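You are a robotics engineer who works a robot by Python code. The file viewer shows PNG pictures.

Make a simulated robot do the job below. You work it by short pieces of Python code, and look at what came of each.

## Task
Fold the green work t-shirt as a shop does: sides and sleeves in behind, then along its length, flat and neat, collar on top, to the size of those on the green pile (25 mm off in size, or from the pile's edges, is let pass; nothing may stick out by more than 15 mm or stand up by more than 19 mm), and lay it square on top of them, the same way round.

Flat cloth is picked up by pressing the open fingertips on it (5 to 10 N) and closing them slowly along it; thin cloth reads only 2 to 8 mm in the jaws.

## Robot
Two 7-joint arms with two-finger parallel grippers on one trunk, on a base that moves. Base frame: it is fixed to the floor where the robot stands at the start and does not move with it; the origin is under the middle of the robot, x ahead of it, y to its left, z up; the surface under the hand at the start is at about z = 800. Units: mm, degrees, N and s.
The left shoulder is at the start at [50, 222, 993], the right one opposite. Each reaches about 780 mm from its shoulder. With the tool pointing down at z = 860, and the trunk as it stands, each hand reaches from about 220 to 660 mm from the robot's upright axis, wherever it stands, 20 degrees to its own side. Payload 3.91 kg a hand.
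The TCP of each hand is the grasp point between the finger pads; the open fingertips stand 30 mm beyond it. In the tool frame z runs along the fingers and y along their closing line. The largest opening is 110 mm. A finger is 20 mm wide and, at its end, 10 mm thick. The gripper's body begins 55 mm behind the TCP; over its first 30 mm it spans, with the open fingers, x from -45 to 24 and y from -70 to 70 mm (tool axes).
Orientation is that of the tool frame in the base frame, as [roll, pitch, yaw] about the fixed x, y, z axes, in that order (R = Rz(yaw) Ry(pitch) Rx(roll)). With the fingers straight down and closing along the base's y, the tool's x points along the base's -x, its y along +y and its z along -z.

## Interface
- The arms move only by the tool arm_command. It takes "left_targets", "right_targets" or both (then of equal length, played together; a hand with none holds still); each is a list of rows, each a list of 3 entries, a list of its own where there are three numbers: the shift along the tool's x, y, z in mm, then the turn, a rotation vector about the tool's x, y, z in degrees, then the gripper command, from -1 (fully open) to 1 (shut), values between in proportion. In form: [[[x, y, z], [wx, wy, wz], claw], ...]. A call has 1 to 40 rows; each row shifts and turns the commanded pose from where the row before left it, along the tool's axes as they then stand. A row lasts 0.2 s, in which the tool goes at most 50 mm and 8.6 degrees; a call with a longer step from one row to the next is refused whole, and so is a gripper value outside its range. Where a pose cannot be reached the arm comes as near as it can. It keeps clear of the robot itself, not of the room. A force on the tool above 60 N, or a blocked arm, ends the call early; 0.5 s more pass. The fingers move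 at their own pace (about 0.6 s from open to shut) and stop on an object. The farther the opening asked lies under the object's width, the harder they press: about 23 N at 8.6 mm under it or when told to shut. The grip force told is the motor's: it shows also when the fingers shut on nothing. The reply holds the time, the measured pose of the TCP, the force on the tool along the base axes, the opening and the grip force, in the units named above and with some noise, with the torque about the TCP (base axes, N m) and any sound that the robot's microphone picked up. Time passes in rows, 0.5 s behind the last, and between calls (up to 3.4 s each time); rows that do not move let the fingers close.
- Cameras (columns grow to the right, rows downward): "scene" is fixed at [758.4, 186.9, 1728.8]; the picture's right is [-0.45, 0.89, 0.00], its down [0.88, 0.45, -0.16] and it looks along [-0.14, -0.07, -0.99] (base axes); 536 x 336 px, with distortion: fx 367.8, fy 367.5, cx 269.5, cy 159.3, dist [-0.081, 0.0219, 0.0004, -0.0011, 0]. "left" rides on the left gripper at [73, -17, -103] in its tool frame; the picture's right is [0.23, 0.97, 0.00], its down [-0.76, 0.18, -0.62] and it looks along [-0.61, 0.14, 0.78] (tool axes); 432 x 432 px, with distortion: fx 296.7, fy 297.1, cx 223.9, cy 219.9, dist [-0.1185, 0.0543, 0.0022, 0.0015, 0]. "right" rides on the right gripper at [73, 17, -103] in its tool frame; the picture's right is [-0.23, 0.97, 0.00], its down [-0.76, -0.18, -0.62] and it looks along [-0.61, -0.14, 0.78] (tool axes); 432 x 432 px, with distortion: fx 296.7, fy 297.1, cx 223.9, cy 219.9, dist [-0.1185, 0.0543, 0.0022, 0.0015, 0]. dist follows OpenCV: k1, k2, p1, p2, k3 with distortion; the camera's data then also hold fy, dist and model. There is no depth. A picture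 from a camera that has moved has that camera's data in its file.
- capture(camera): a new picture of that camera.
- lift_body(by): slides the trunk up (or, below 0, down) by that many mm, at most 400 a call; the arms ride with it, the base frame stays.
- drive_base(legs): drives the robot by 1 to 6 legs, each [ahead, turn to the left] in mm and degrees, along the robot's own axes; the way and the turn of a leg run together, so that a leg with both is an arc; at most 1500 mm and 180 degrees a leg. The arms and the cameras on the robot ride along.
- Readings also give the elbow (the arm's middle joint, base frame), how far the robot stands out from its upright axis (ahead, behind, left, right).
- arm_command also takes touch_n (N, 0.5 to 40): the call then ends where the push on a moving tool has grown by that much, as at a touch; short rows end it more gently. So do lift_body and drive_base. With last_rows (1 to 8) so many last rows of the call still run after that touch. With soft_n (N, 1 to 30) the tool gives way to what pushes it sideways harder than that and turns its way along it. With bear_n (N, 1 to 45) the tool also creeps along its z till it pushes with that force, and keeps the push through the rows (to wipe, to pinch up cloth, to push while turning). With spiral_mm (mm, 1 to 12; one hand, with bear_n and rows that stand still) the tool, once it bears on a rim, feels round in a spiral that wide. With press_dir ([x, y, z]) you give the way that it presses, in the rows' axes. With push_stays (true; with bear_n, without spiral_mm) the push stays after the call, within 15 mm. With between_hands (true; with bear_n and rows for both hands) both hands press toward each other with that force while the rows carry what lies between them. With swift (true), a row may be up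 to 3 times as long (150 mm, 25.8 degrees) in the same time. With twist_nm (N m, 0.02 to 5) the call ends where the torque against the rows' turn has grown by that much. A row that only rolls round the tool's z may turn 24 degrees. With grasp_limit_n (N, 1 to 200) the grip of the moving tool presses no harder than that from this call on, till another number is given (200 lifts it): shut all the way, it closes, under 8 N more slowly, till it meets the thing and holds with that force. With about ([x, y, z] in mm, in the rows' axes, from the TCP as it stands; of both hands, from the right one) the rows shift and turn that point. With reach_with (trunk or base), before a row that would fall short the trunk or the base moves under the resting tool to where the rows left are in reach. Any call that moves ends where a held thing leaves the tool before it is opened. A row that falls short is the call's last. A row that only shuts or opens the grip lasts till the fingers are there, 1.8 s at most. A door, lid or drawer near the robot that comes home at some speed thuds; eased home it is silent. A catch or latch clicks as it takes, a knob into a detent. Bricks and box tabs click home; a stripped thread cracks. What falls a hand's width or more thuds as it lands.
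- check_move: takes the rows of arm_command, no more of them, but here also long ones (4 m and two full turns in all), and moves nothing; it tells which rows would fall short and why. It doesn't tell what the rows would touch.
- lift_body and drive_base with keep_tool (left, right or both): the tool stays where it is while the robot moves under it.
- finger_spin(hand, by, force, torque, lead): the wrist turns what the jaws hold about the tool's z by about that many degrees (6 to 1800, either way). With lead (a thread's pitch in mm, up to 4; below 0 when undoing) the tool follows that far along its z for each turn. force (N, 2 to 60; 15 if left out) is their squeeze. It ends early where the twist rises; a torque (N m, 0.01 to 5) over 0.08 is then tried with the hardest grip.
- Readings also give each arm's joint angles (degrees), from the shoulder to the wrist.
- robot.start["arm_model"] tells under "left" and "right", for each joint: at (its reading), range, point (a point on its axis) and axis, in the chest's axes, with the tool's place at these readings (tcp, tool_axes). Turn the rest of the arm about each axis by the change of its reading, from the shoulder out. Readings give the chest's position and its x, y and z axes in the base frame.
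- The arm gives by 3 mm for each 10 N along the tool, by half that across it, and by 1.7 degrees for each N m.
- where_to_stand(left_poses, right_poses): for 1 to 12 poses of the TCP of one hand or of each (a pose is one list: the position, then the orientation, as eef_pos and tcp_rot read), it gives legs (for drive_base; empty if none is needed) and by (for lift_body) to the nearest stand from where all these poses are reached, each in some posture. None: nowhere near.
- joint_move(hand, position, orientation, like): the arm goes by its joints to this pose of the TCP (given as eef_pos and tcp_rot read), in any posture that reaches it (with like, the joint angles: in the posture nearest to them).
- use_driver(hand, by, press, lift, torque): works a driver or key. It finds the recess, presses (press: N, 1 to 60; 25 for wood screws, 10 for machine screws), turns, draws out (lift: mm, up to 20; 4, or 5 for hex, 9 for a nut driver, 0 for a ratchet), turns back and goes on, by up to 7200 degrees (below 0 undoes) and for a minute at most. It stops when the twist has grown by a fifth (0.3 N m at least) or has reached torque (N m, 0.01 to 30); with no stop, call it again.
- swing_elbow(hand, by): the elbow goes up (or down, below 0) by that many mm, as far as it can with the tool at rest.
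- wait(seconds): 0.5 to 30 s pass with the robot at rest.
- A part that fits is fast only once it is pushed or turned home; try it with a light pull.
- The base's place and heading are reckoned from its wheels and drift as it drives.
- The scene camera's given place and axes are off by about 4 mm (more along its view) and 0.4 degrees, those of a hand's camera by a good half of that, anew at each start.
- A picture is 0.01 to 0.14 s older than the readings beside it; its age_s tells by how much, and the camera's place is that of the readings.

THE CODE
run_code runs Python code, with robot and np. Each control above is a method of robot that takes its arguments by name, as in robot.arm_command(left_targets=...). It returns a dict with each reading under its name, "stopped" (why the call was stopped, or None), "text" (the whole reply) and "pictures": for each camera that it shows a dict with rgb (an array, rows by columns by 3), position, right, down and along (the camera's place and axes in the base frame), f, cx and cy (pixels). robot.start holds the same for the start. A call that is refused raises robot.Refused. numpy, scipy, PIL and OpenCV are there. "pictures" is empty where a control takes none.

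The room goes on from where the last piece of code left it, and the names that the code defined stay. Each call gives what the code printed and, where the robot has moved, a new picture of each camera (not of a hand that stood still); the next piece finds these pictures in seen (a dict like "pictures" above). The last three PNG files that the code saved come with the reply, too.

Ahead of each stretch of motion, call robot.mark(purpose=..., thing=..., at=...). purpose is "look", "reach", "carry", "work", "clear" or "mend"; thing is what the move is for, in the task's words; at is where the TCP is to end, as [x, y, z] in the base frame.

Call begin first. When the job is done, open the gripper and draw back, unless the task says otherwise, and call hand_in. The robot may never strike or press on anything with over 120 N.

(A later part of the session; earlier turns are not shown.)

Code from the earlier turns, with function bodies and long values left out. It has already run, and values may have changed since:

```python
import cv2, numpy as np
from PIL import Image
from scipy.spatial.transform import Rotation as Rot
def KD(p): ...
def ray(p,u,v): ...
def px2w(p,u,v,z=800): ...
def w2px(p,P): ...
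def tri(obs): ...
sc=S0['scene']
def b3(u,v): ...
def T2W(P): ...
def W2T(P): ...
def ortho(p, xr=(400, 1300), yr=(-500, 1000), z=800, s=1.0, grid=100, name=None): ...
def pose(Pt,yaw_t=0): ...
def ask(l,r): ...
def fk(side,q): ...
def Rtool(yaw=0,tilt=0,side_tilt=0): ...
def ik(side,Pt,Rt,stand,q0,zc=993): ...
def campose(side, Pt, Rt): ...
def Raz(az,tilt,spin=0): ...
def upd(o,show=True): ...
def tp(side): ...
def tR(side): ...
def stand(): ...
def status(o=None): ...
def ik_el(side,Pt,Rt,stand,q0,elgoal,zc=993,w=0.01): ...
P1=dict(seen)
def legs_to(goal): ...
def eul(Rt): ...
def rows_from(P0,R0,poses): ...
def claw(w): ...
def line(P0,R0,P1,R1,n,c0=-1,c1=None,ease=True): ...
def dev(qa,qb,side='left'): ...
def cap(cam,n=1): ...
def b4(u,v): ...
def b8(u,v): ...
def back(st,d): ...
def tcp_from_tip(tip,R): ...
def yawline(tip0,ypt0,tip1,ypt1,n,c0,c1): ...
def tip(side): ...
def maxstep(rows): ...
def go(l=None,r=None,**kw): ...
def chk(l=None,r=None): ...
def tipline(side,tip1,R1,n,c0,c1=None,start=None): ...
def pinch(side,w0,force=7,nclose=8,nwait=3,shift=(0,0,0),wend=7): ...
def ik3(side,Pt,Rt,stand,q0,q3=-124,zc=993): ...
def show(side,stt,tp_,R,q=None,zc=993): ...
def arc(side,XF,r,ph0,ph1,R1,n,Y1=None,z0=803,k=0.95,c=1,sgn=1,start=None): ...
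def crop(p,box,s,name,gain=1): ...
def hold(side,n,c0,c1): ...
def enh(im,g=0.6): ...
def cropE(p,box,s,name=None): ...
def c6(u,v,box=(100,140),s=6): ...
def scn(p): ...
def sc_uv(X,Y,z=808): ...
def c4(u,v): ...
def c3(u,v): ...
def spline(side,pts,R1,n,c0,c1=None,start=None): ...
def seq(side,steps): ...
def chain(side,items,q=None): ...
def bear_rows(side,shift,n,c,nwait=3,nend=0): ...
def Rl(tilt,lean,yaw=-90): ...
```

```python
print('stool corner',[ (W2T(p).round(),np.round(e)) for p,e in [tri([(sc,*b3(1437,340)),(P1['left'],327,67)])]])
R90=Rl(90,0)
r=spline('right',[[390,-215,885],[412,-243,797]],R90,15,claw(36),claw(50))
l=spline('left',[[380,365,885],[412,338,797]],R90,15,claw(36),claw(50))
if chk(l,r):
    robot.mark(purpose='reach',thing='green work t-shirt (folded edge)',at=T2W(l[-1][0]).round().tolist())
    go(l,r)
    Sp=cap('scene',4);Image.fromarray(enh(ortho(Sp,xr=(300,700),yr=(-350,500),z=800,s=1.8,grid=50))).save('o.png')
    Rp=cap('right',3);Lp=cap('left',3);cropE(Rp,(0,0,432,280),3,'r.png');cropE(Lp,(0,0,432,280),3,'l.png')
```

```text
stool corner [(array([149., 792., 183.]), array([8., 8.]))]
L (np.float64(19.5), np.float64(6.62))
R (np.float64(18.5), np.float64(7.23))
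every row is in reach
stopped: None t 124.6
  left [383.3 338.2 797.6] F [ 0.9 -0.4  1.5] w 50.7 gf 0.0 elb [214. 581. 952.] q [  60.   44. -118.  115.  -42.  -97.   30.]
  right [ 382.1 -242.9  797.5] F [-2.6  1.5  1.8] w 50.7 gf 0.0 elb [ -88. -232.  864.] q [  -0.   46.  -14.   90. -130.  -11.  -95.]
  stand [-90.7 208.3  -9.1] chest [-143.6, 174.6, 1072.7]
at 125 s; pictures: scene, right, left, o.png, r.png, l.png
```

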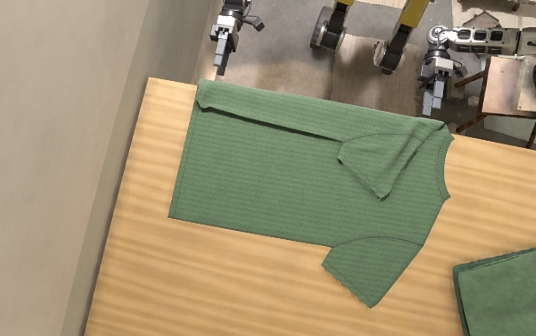

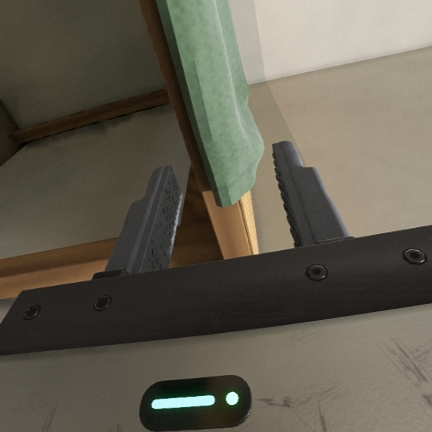

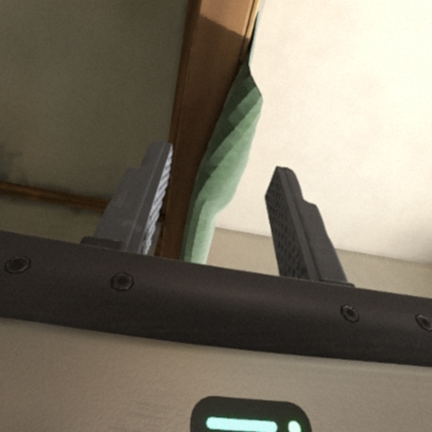

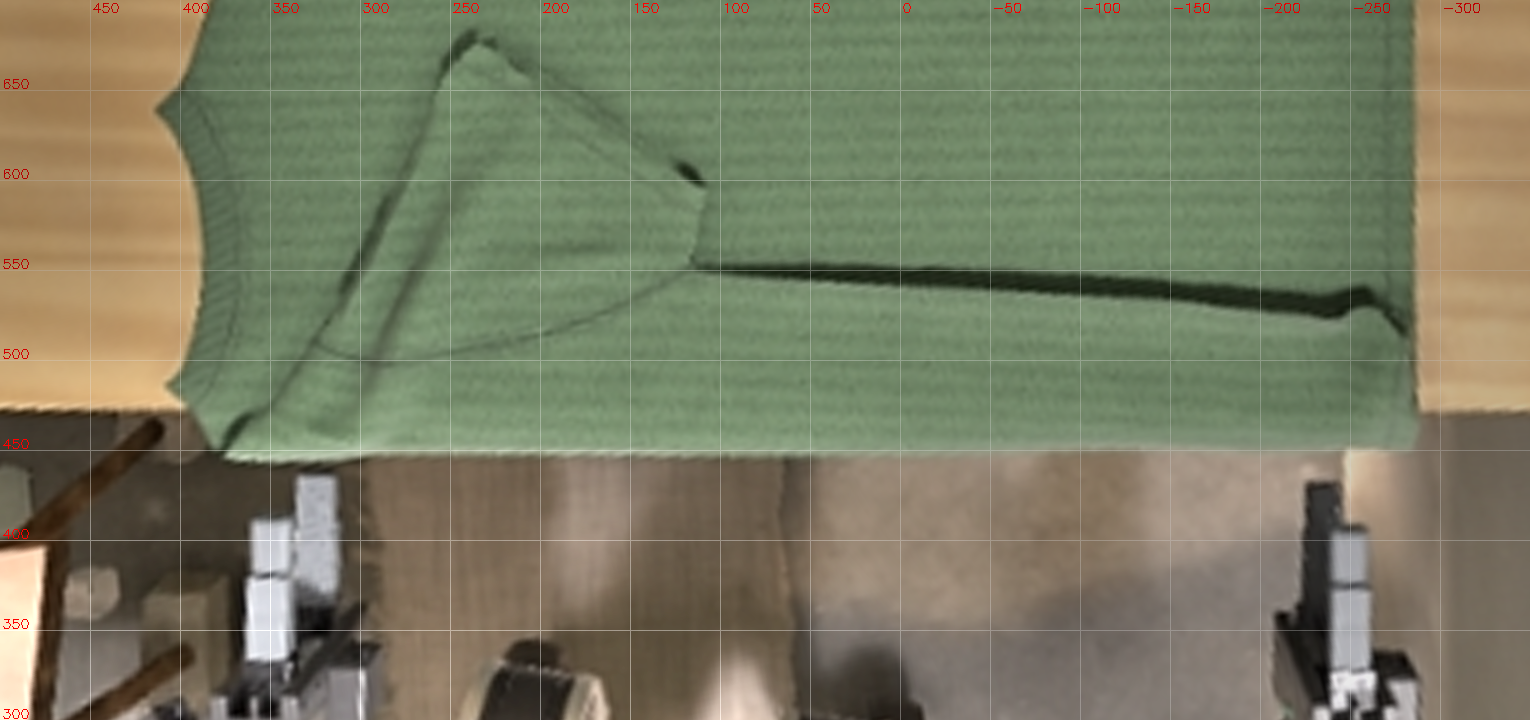

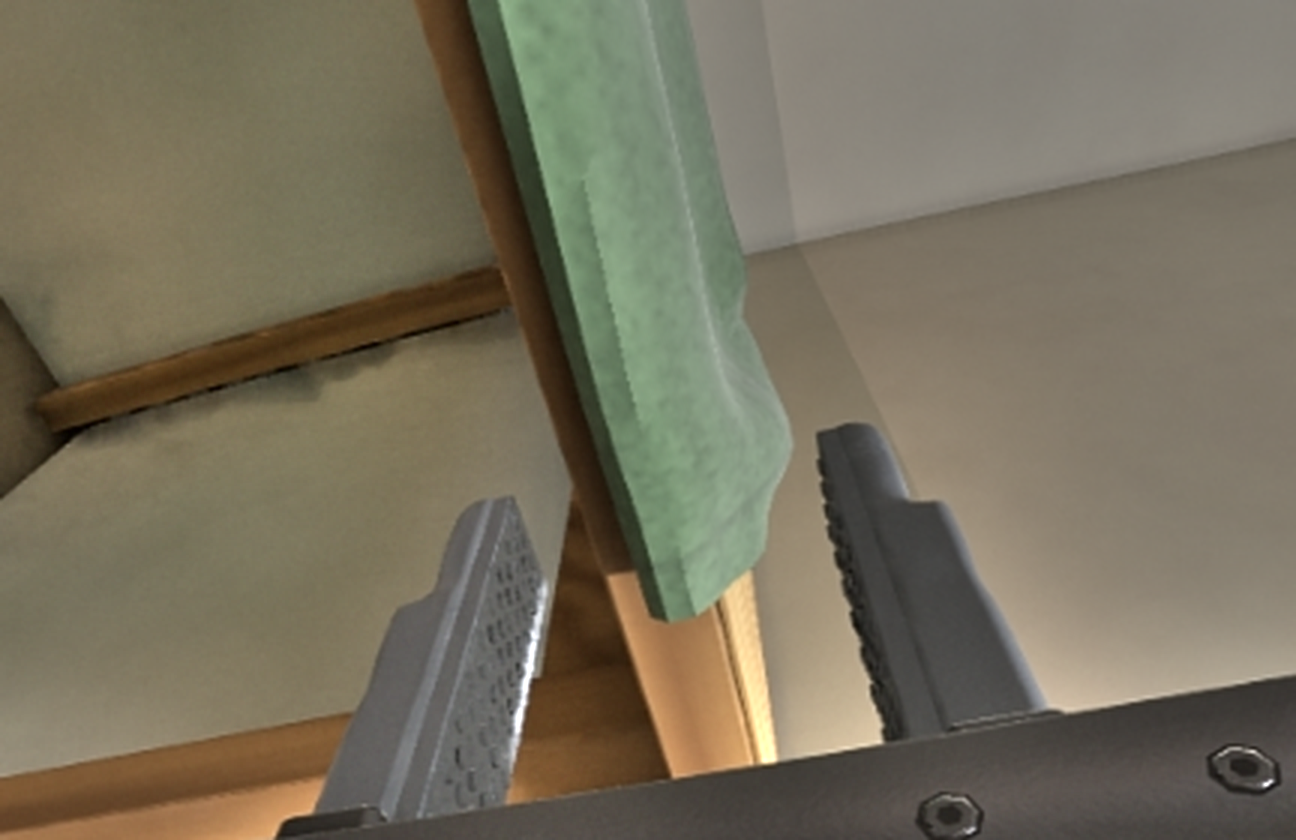

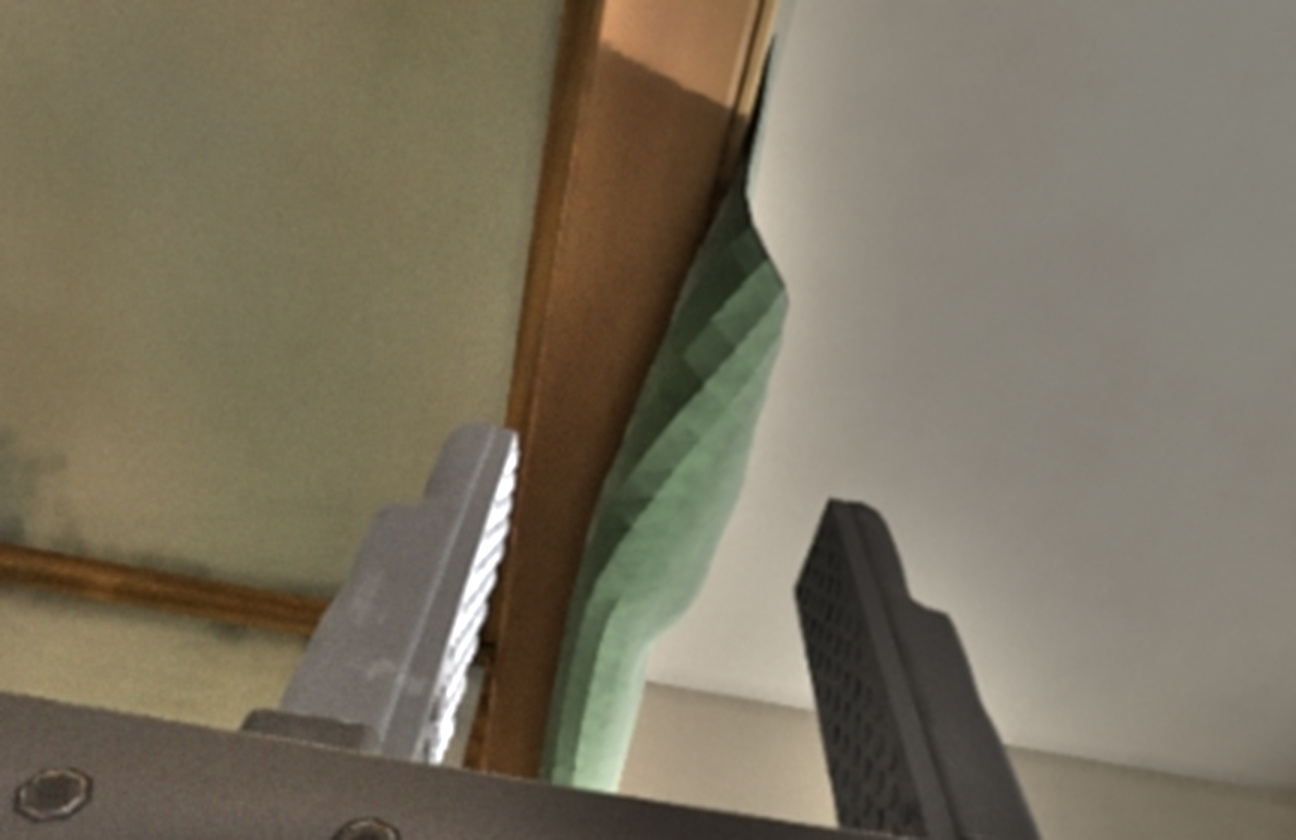

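```python
OFF=np.array([-9,0,0.])
def px2X(p,u,v,X):
    o,d=ray(p,u,v);o=W2T(o);d=W2T(d);return o+d*(X-o[0])/d[0]
print('R low',px2X(Rp,*c3(580,380),450).round(),'R end',px2X(Rp,*c3(665,620),445).round(),'R top',px2X(Rp,*c3(790,440),480).round(),'tab',px2X(Rp,*c3(720,610),463).round())
print('L low',px2X(Lp,*c3(590,520),455).round(),'L top',px2X(Lp,*c3(740,490),450).round(),'corner',px2X(Lp,*c3(788,297),440).round(),'tab',px2X(Lp,*c3(755,60),463).round())
l=seq('left',[([440,338,802],R90,2,50),([458,338,803],R90,2,50),([458,338,803.5],R90,4,0)])
r=seq('right',[([440,-245,796],R90,2,50),([458,-245,796],R90,2,50),([458,-245,803],R90,4,0)])
if chk(l,r):
    robot.mark(purpose='reach',thing='green work t-shirt (folded edge)',at=T2W(l[-1][0]).round().tolist())
    go(l,r)
    Sp=cap('scene',4);Image.fromarray(enh(ortho(Sp,xr=(300,700),yr=(-350,500),z=800,s=1.8,grid=50))).save('o.png')
```

```text
R low [ 450. -229.  782.] R end [ 445. -286.  785.] R top [ 480. -265.  822.] tab [ 463. -299.  797.]
L low [455. 310. 786.] L top [450. 328. 816.] corner [440. 371. 812.] tab [463. 404. 798.]
L (np.float64(13.5), np.float64(0.05))
R (np.float64(14.0), np.float64(0.07))
every row is in reach
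stopped: None t 126.7
  left [428.1 337.6 803.6] F [ 2.6 -0.3  1.1] w 5.5 gf 3.1 elb [220. 579. 960.] q [  62.   44. -114.  109.  -38.  -90.   30.]
  right [ 428.4 -244.6  803.4] F [-1.1  1.3  1.9] w 3.9 gf 23.2 elb [ -43. -231.  865.] q [  12.   45.  -22.   81. -131.  -10.  -92.]
  stand [-90.7 208.3  -9.1] chest [-143.7, 174.6, 1072.7]
at 127 s; pictures: scene, right, left, o.png
```

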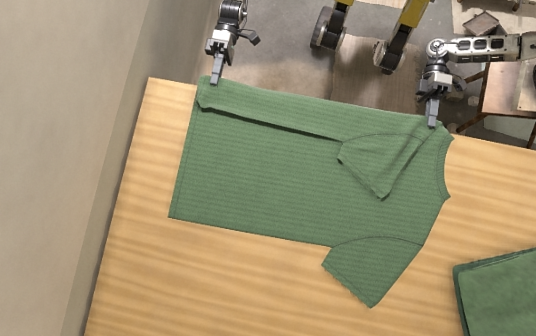

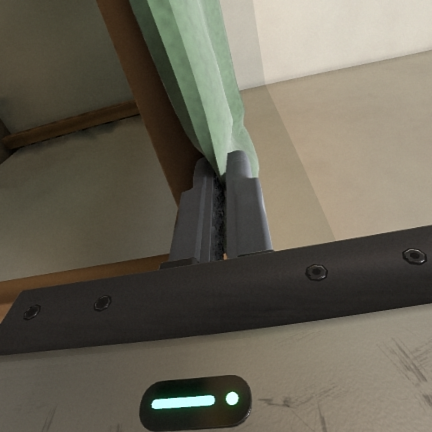

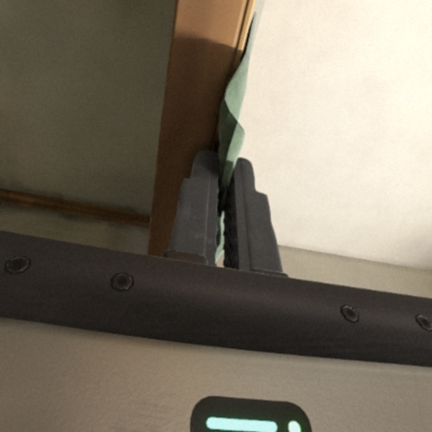

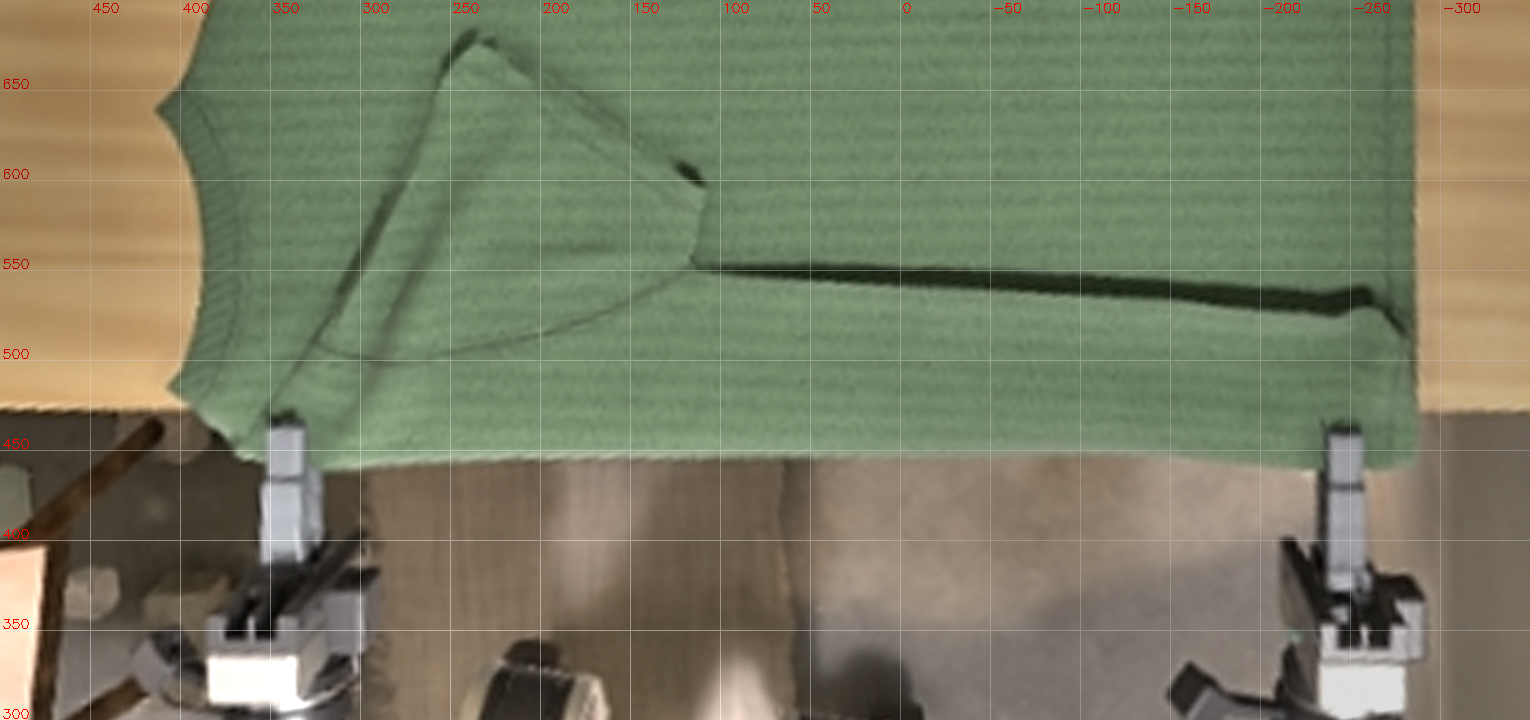

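```python
l=spline('left',[[450,338,860],[446,338,960],[445,338,1045]],Rl(20,0),16,1)
r=spline('right',[[450,-245,860],[446,-245,960],[445,-245,1045]],Rl(20,-12),16,1)
if chk(l,r):
    robot.mark(purpose='work',thing='green work t-shirt (roll the body over the far side)',at=T2W(l[-1][0]).round().tolist())
    go(l,r)
    Sp=cap('scene',4);Image.fromarray(enh(ortho(Sp,xr=(300,900),yr=(-400,550),z=803,s=1.7,grid=50))).save('o.png')
    Rp=cap('right',3);Lp=cap('left',3);cropE(Rp,(0,0,432,280),3,'r.png');cropE(Lp,(0,0,432,280),3,'l.png')
```

```text
L (np.float64(20.5), np.float64(5.24))
R (np.float64(20.4), np.float64(5.31))
every row is in reach
stopped: None t 130.3
  left [ 434.1  338.2 1073.2] F [ 1.4 -0.3 -1.1] w 5.5 gf 2.5 elb [ 237.  576. 1150.] q [ 109.   44.  -82.   96.   88. -100.  -30.]
  right [ 435.4 -240.  1072.7] F [0.8 0.8 1.5] w 3.9 gf 23.2 elb [ 143. -225. 1074.] q [  87.   37.  -43.   66. -131.  110.  -86.]
  stand [-90.7 208.3  -9.1] chest [-143.6, 174.6, 1074.0]
at 131 s; pictures: scene, right, left, o.png, r.png, l.png
```

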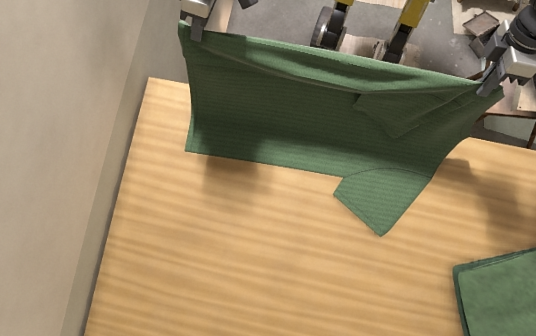

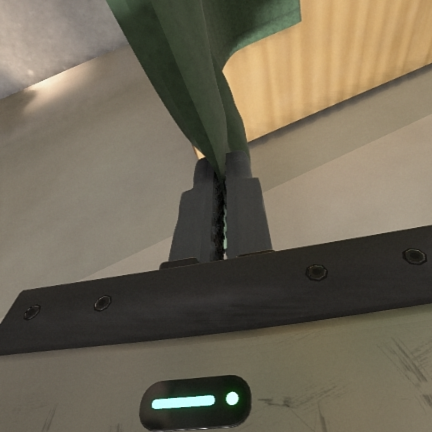

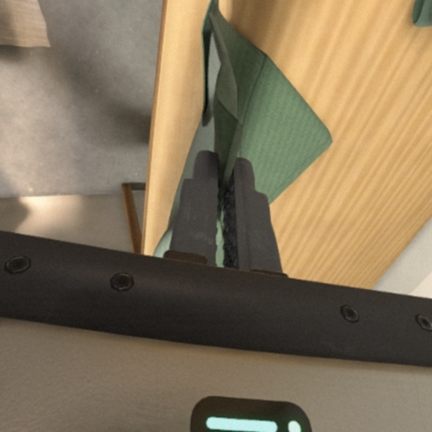

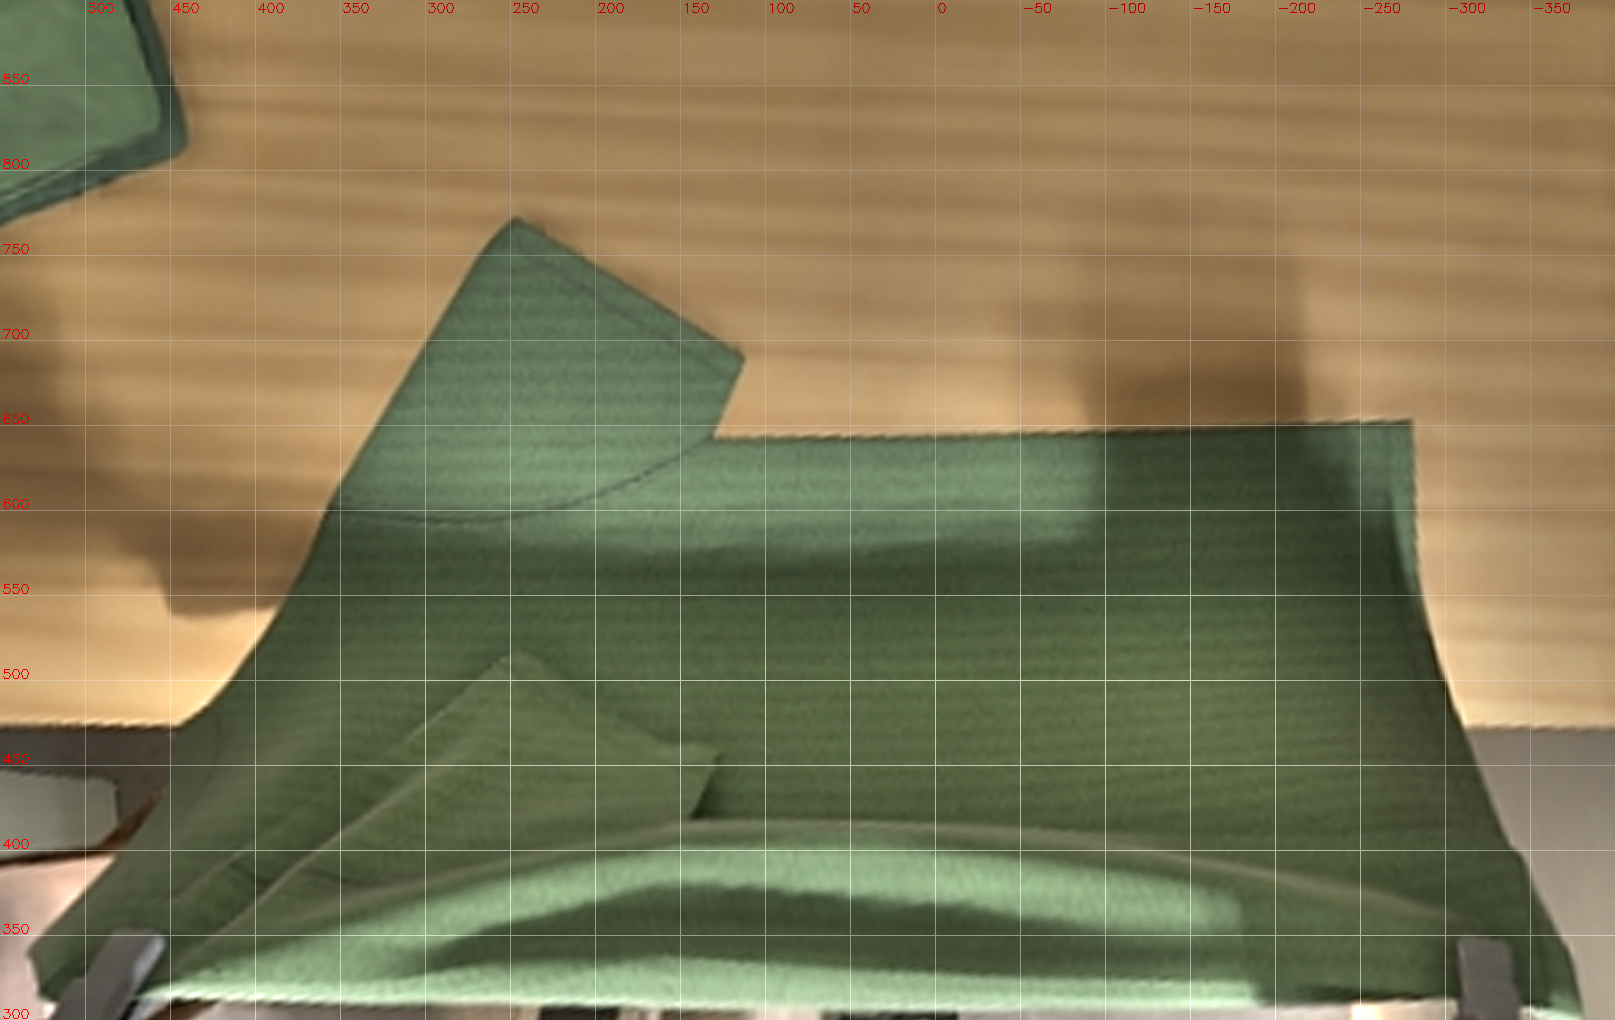

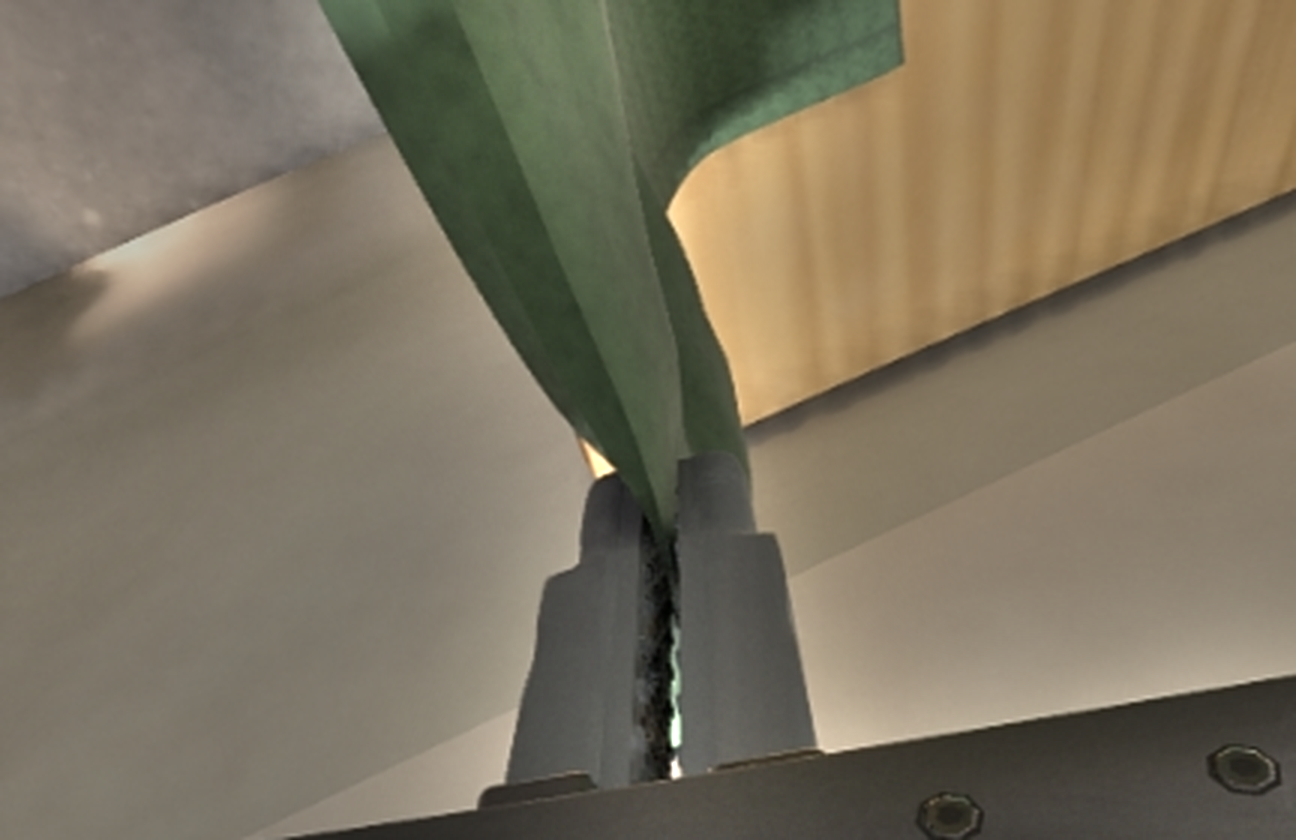

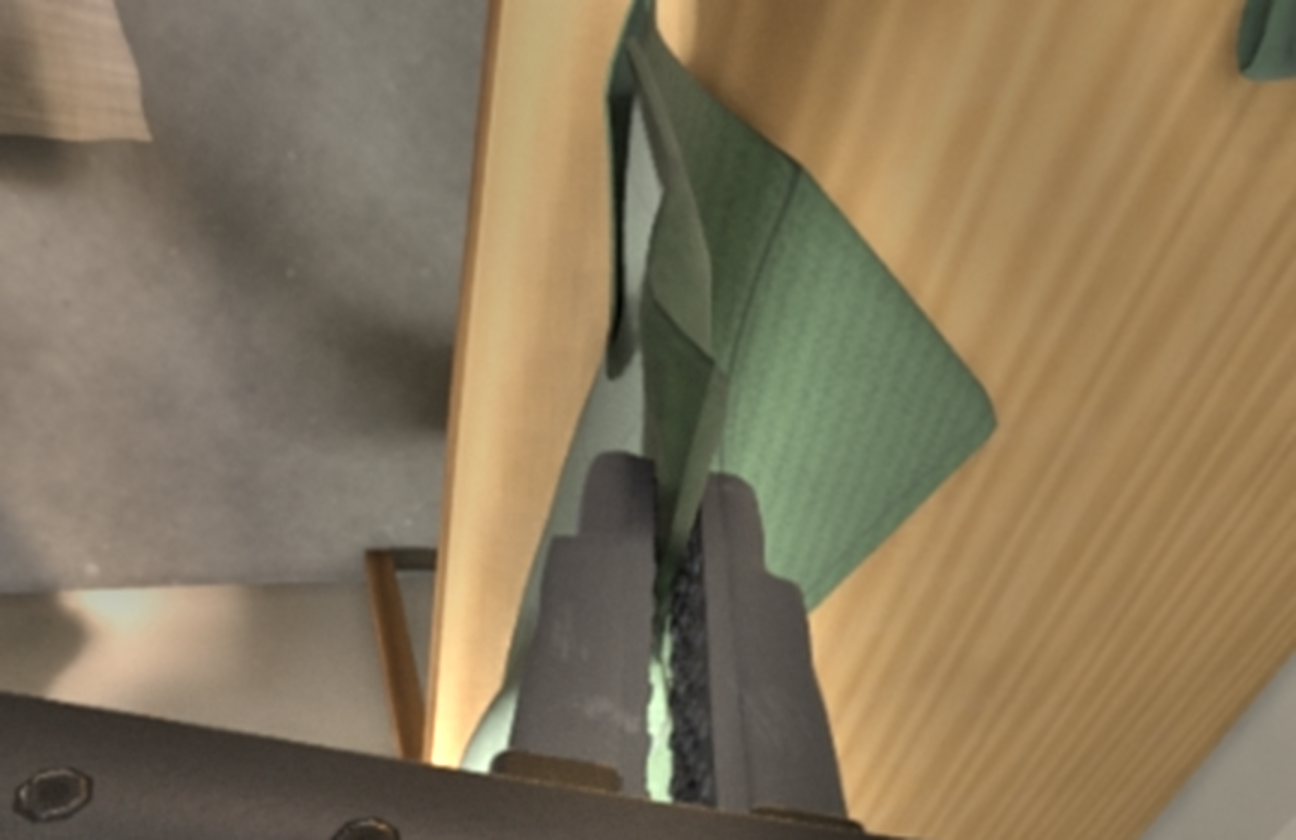

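```python
l=tipline('left',[400,338,1045],Rl(18,0),4,1);r=tipline('right',[396,-245,1045],Rl(18,-18),4,1)
if chk(l,r):
    robot.mark(purpose='work',thing='green work t-shirt (roll the body over the far side)',at=T2W(l[-1][0]).round().tolist())
    go(l,r)
    Sp=cap('scene',2);a=enh(ortho(Sp,xr=(400,800),yr=(-400,550),z=803,s=1.7,grid=50))
    o=upd(robot.drive_base(legs=[[180,9]],keep_tool='both'));print(tip('left'),tip('right'))
    Sp=cap('scene',4);b=enh(ortho(Sp,xr=(400,800),yr=(-400,550),z=803,s=1.7,grid=50));Image.fromarray(np.vstack([a,b])).save('o.png')
```

```text
L (np.float64(12.9), np.float64(0.69))
R (np.float64(14.4), np.float64(1.91))
every row is in reach
stopped: None t 132.3
  left [ 390.8  337.8 1073.2] F [ 1.3 -0.1 -0.3] w 5.5 gf 2.6 elb [ 229.  586. 1153.] q [ 110.   46.  -81.  104.   93. -103.  -23.]
  right [ 387.2 -235.5 1071.6] F [1.1 0.2 1.1] w 3.9 gf 22.5 elb [ 104. -258. 1085.] q [  90.   48.  -56.   82. -121.  113.  -75.]
  stand [-90.7 208.3  -9.1] chest [-143.5, 174.6, 1073.2]
stopped: None t 136.9
  left [ 392.2  337.8 1073.6] F [ 0.7  2.5 -1.4] w 5.5 gf 2.4 elb [ 309.  611. 1167.] q [ 114.   47.  -74.  126.  106. -104.   -6.]
  right [ 390.1 -235.9 1071.5] F [-0.2  1.3  1.2] w 3.9 gf 22.9 elb [ 135. -324. 1093.] q [102.  82. -66. 119. -97. 115. -60.]
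  stand [ 46.7 194.4  -2. ] chest [-8.7, 199.6, 1072.9]
[ 401.38403681  337.85417194 1045.03616172] [ 399.06460827 -245.11666655 1044.40473291]
at 137 s; pictures: scene, right, left, o.png
```

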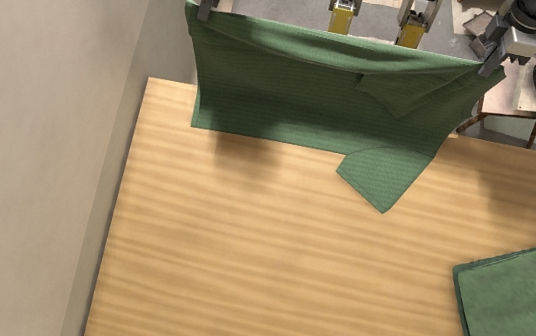

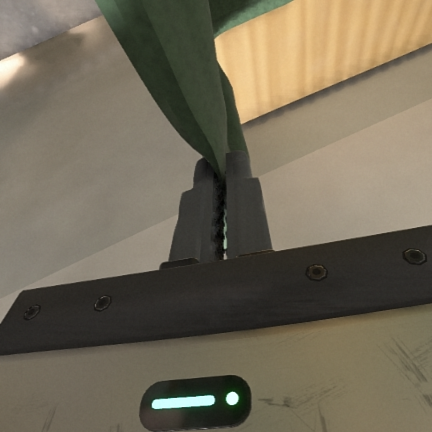

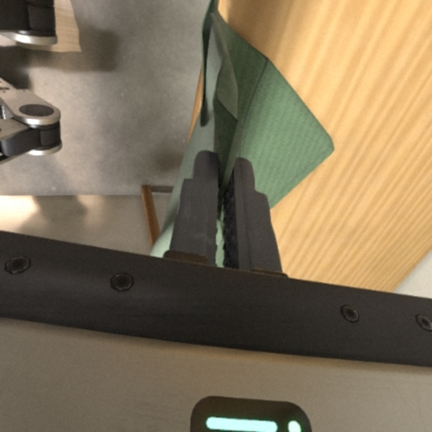

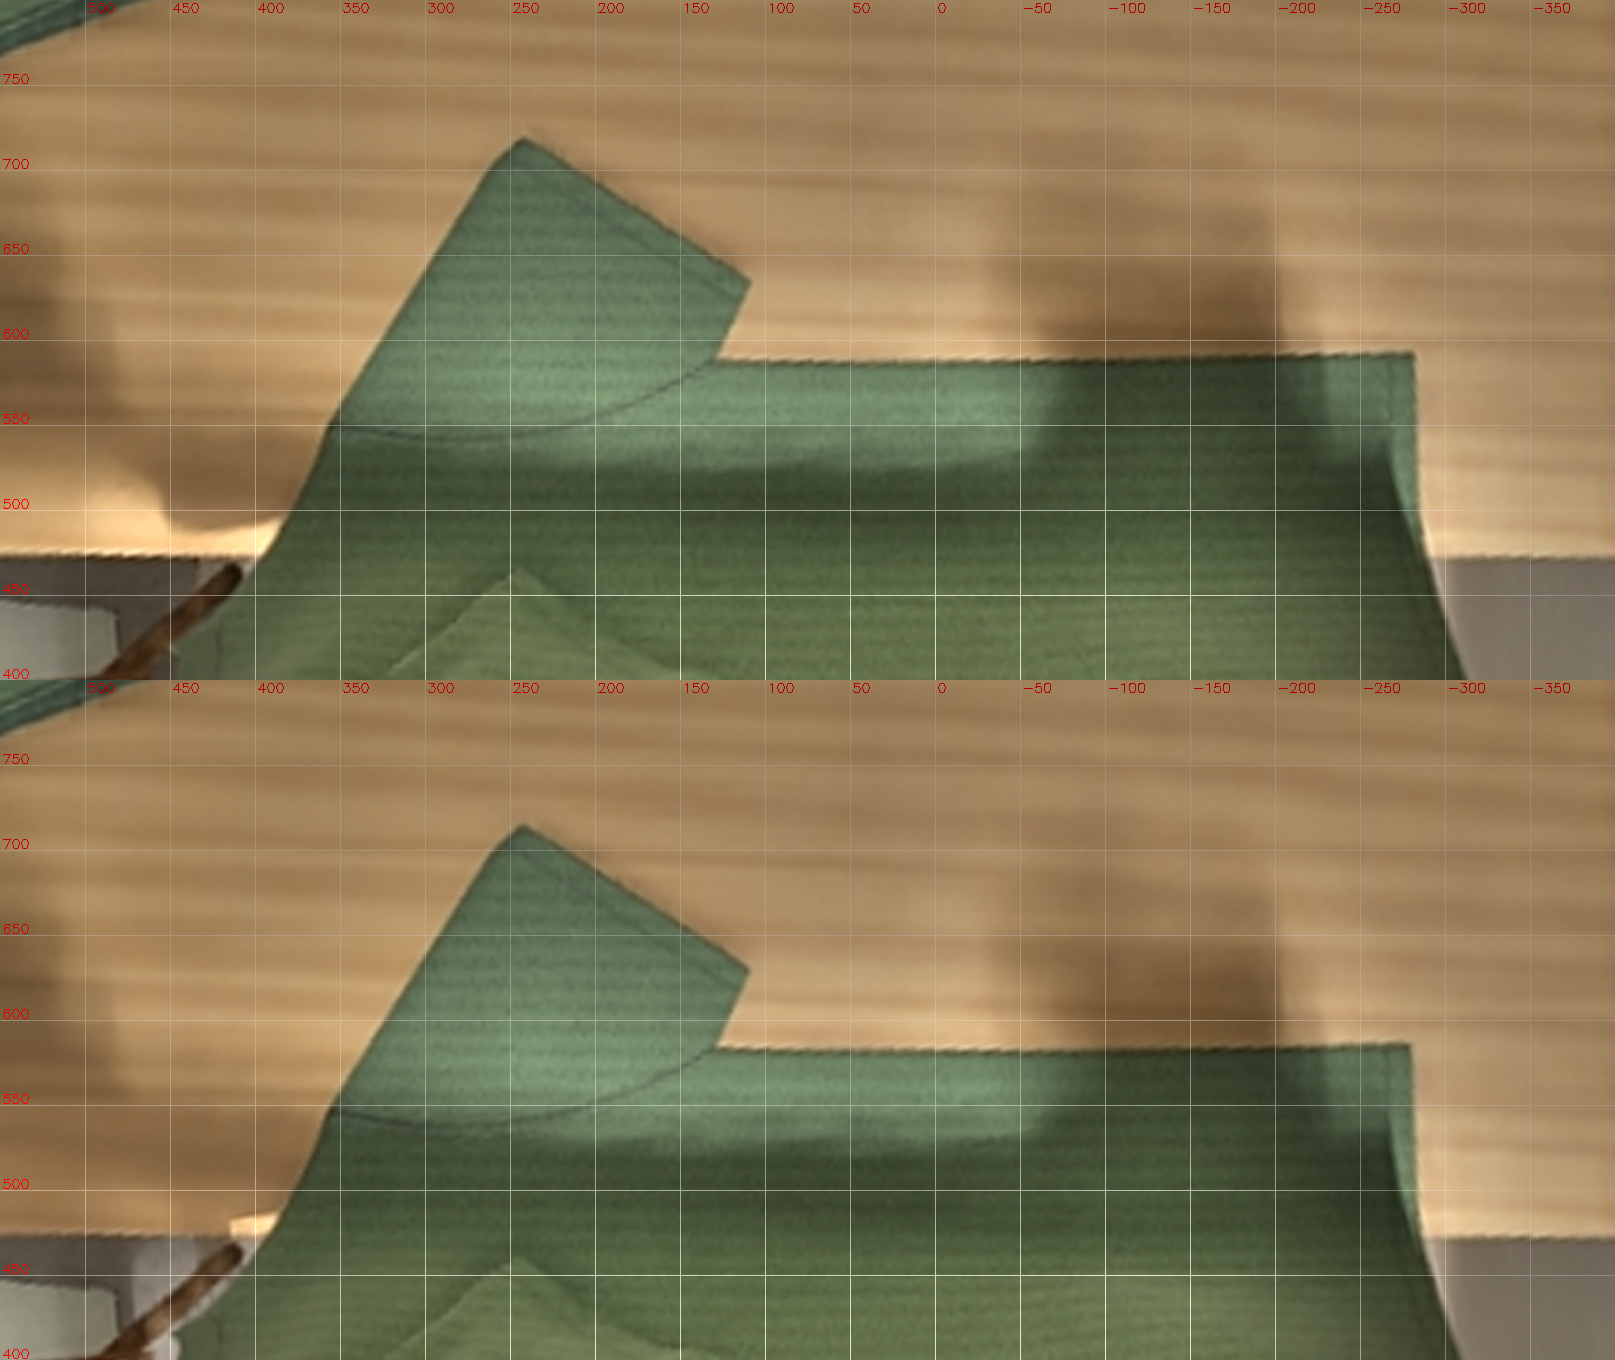

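```python
l=spline('left',[[470,338,1047],[515,338,1018],[565,338,972]],Rl(-5,0),10,1)
r=spline('right',[[468,-245,1047],[513,-245,1018],[563,-245,972]],Rl(-3,-14),10,1)
if chk(l,r):
    robot.mark(purpose='work',thing='green work t-shirt (roll the body over the far side)',at=T2W(l[-1][0]).round().tolist())
    go(l,r)
    Sp=cap('scene',4);Image.fromarray(enh(ortho(Sp,xr=(400,800),yr=(-400,550),z=803,s=1.7,grid=50))).save('o.png')
    Rp=cap('right',3);Lp=cap('left',3);cropE(Rp,(0,0,432,280),3,'r.png');cropE(Lp,(0,0,432,280),3,'l.png')
```

```text
L (np.float64(24.3), np.float64(2.72))
R (np.float64(24.2), np.float64(2.57))
every row is in reach
stopped: None t 143.0
  left [ 567.1  337.6 1001.4] F [ 1.9 -0.3 -0.8] w 5.5 gf 2.7 elb [ 374.  529. 1133.] q [ 103.   28.  -88.   72.  102. -104.  -43.]
  right [ 564.5 -237.1 1000.5] F [ 1.7 -1.2  1. ] w 3.9 gf 22.8 elb [ 294. -239. 1130.] q [105.  46. -95.  62. -97. 106. -80.]
  stand [ 46.8 194.5  -2. ] chest [-8.9, 199.5, 1073.0]
at 144 s; pictures: scene, right, left, o.png, r.png, l.png
```

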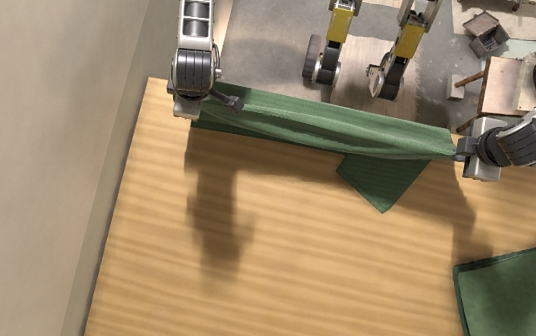

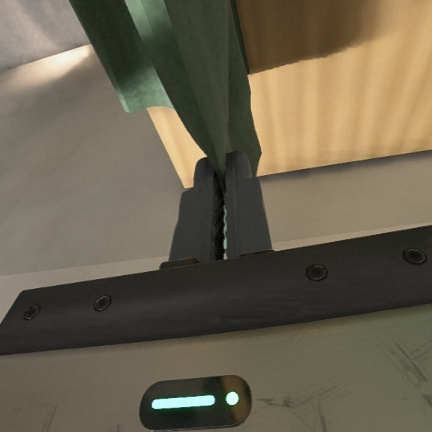

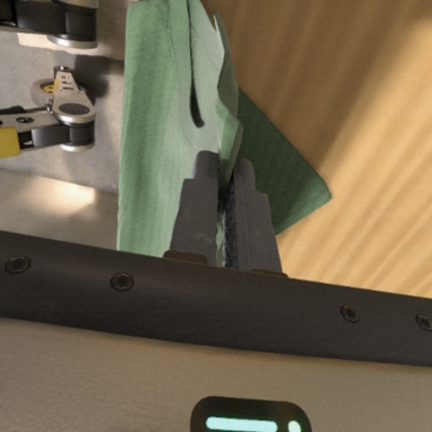

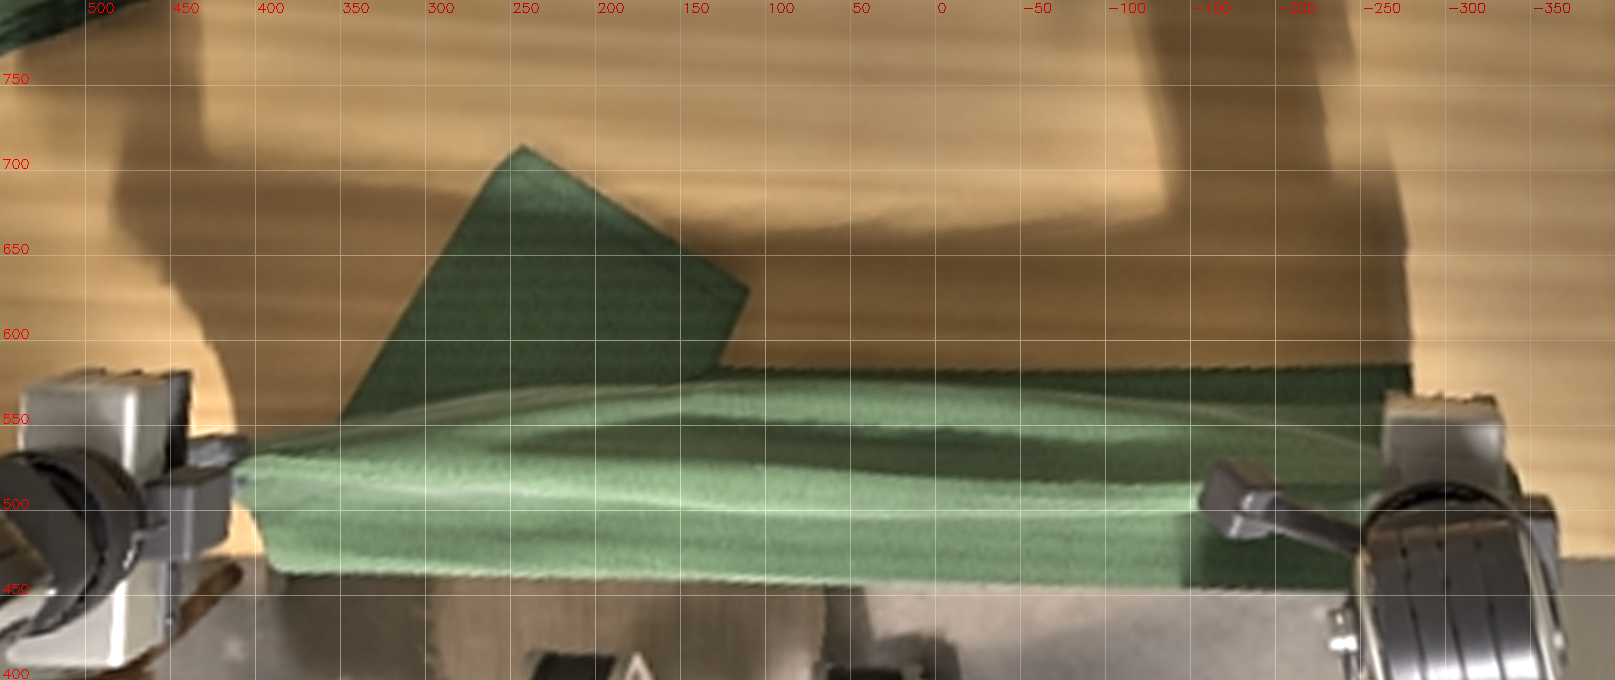

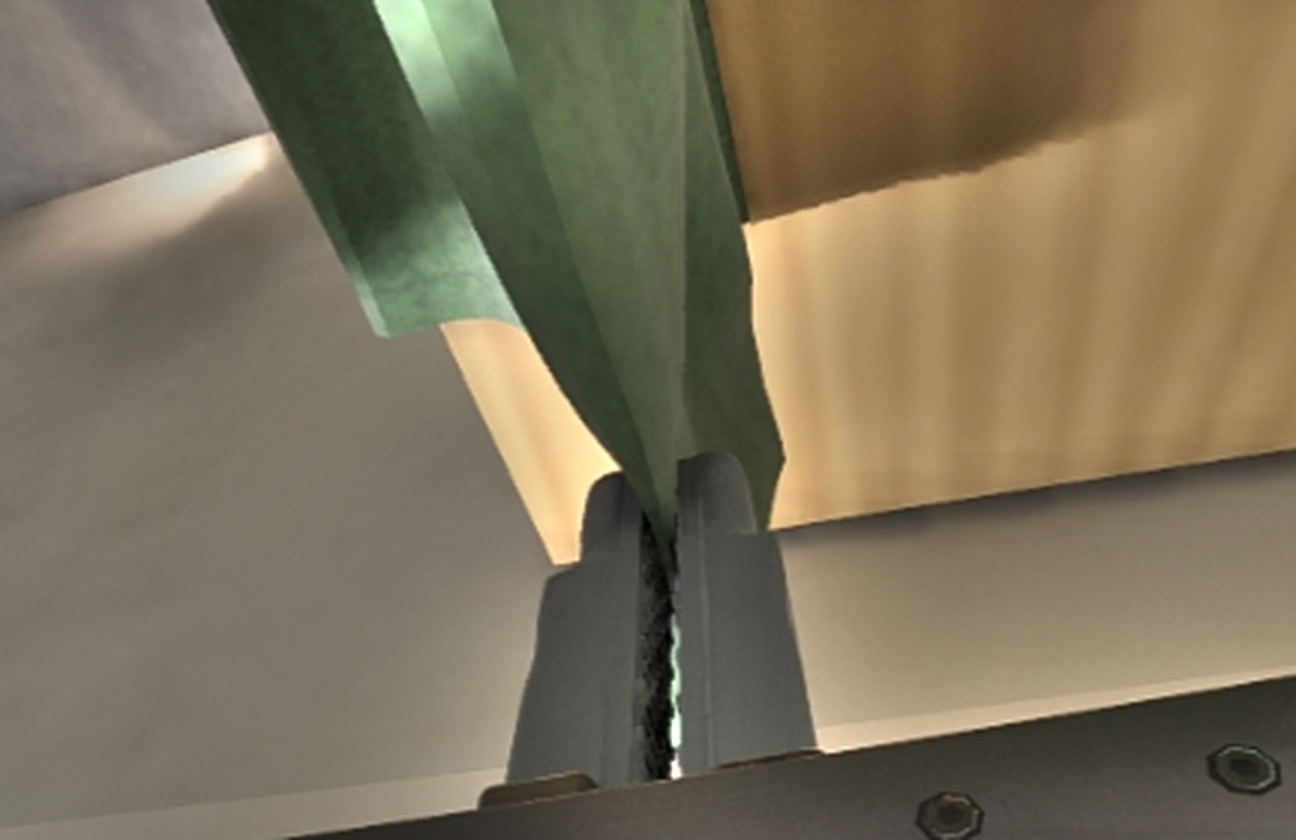

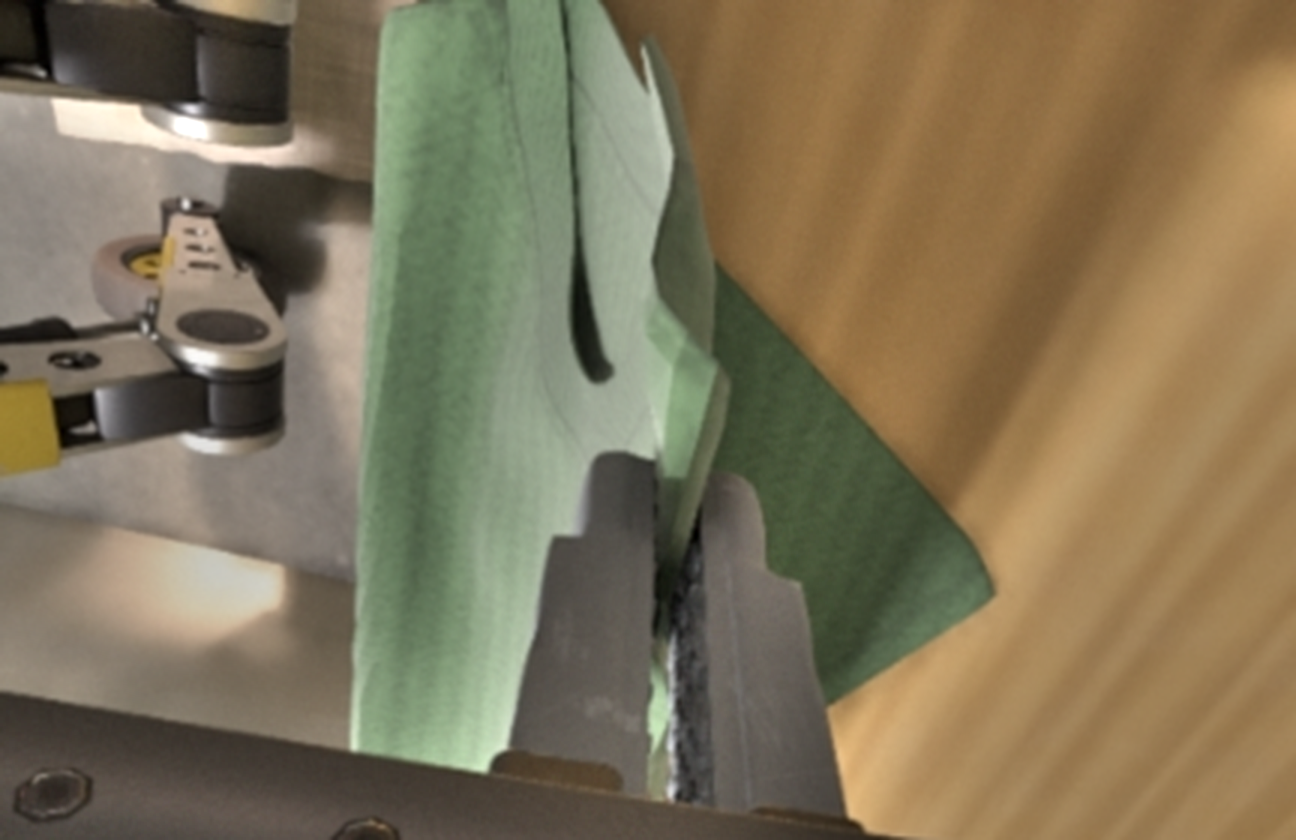

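```python
robot.mark(purpose='work',thing='green work t-shirt (roll the body over the far side)',at=T2W(tp('left')).round().tolist())
o=upd(robot.drive_base(legs=[[235,0]],keep_tool='both'));print(tip('left'),tip('right'));print(o['text'][:150])
st=stand()
for P,tl in (([610,905],-35),([722,820],-40),([722,820],-48)):
    show('left',st,[P[0],340,P[1]],Rl(tl,0),zc=1073);show('right',st,[P[0],-248,P[1]],Rl(tl,-14),zc=1073)
Sp=cap('scene',4);Image.fromarray(enh(ortho(Sp,xr=(400,800),yr=(-400,550),z=803,s=1.7,grid=50))).save('o.png')
```

```text
stopped: None t 149.6
  left [ 571.4  335.6 1002.1] F [ 1.6  1.  -1.4] w 5.5 gf 2.4 elb [ 545.  615. 1135.] q [ 107.   51.  -80.  131.  118. -100.   -4.]
  right [ 567.3 -239.4 1001.2] F [ 1.6 -1.8 -0.3] w 3.9 gf 22.5 elb [ 340. -336. 1105.] q [ 167.   85. -146.  123.  -85.  115.  -59.]
  stand [286.4 182.   -2.2] chest [222.9, 256.5, 1072.9]
[568.75287978 335.61857945 972.21876804] [ 565.78167889 -246.75031877  972.15919805]
time_s: 149.6
left_eef_pos: [455.1, 481.7, 1002.1]
left_tcp_rot: [-174.9, 0.0, 105.9]
left_wrist_force: [1.3, 1.4, -1.4]
left_moment: [-0.19, 0.31, 0.
left [286. 182.  -2.] [610 340 905] [ 117.   37. -124.  103.  138.  -91.  -37.] 0.0 [ 575.  561. 1177.]
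right [286. 182.  -2.] [ 610 -248  905] [ 122.   58. -133.   93.  -73.  112.  -70.] 0.0 [ 470. -292. 1151.]
left [286. 182.  -2.] [722 340 820] [  97.   20. -124.   59.  135. -101.  -58.] 0.0 [ 633.  477. 1095.]
right [286. 182.  -2.] [ 722 -248  820] [  92.   32. -124.   43.  -76.  110.  -92.] 0.0 [ 585. -193. 1073.]
left [286. 182.  -2.] [722 340 820] [  91.   15. -124.   46.  138. -111.  -62.] 0.0 [ 639.  451. 1069.]
right [286. 182.  -2.] [ 722 -248  820] [  90.   22. -144.   28.  -60.  112. -103.] 5.5 [ 605. -151. 1059.]
at 150 s; pictures: scene, right, left, o.png
```

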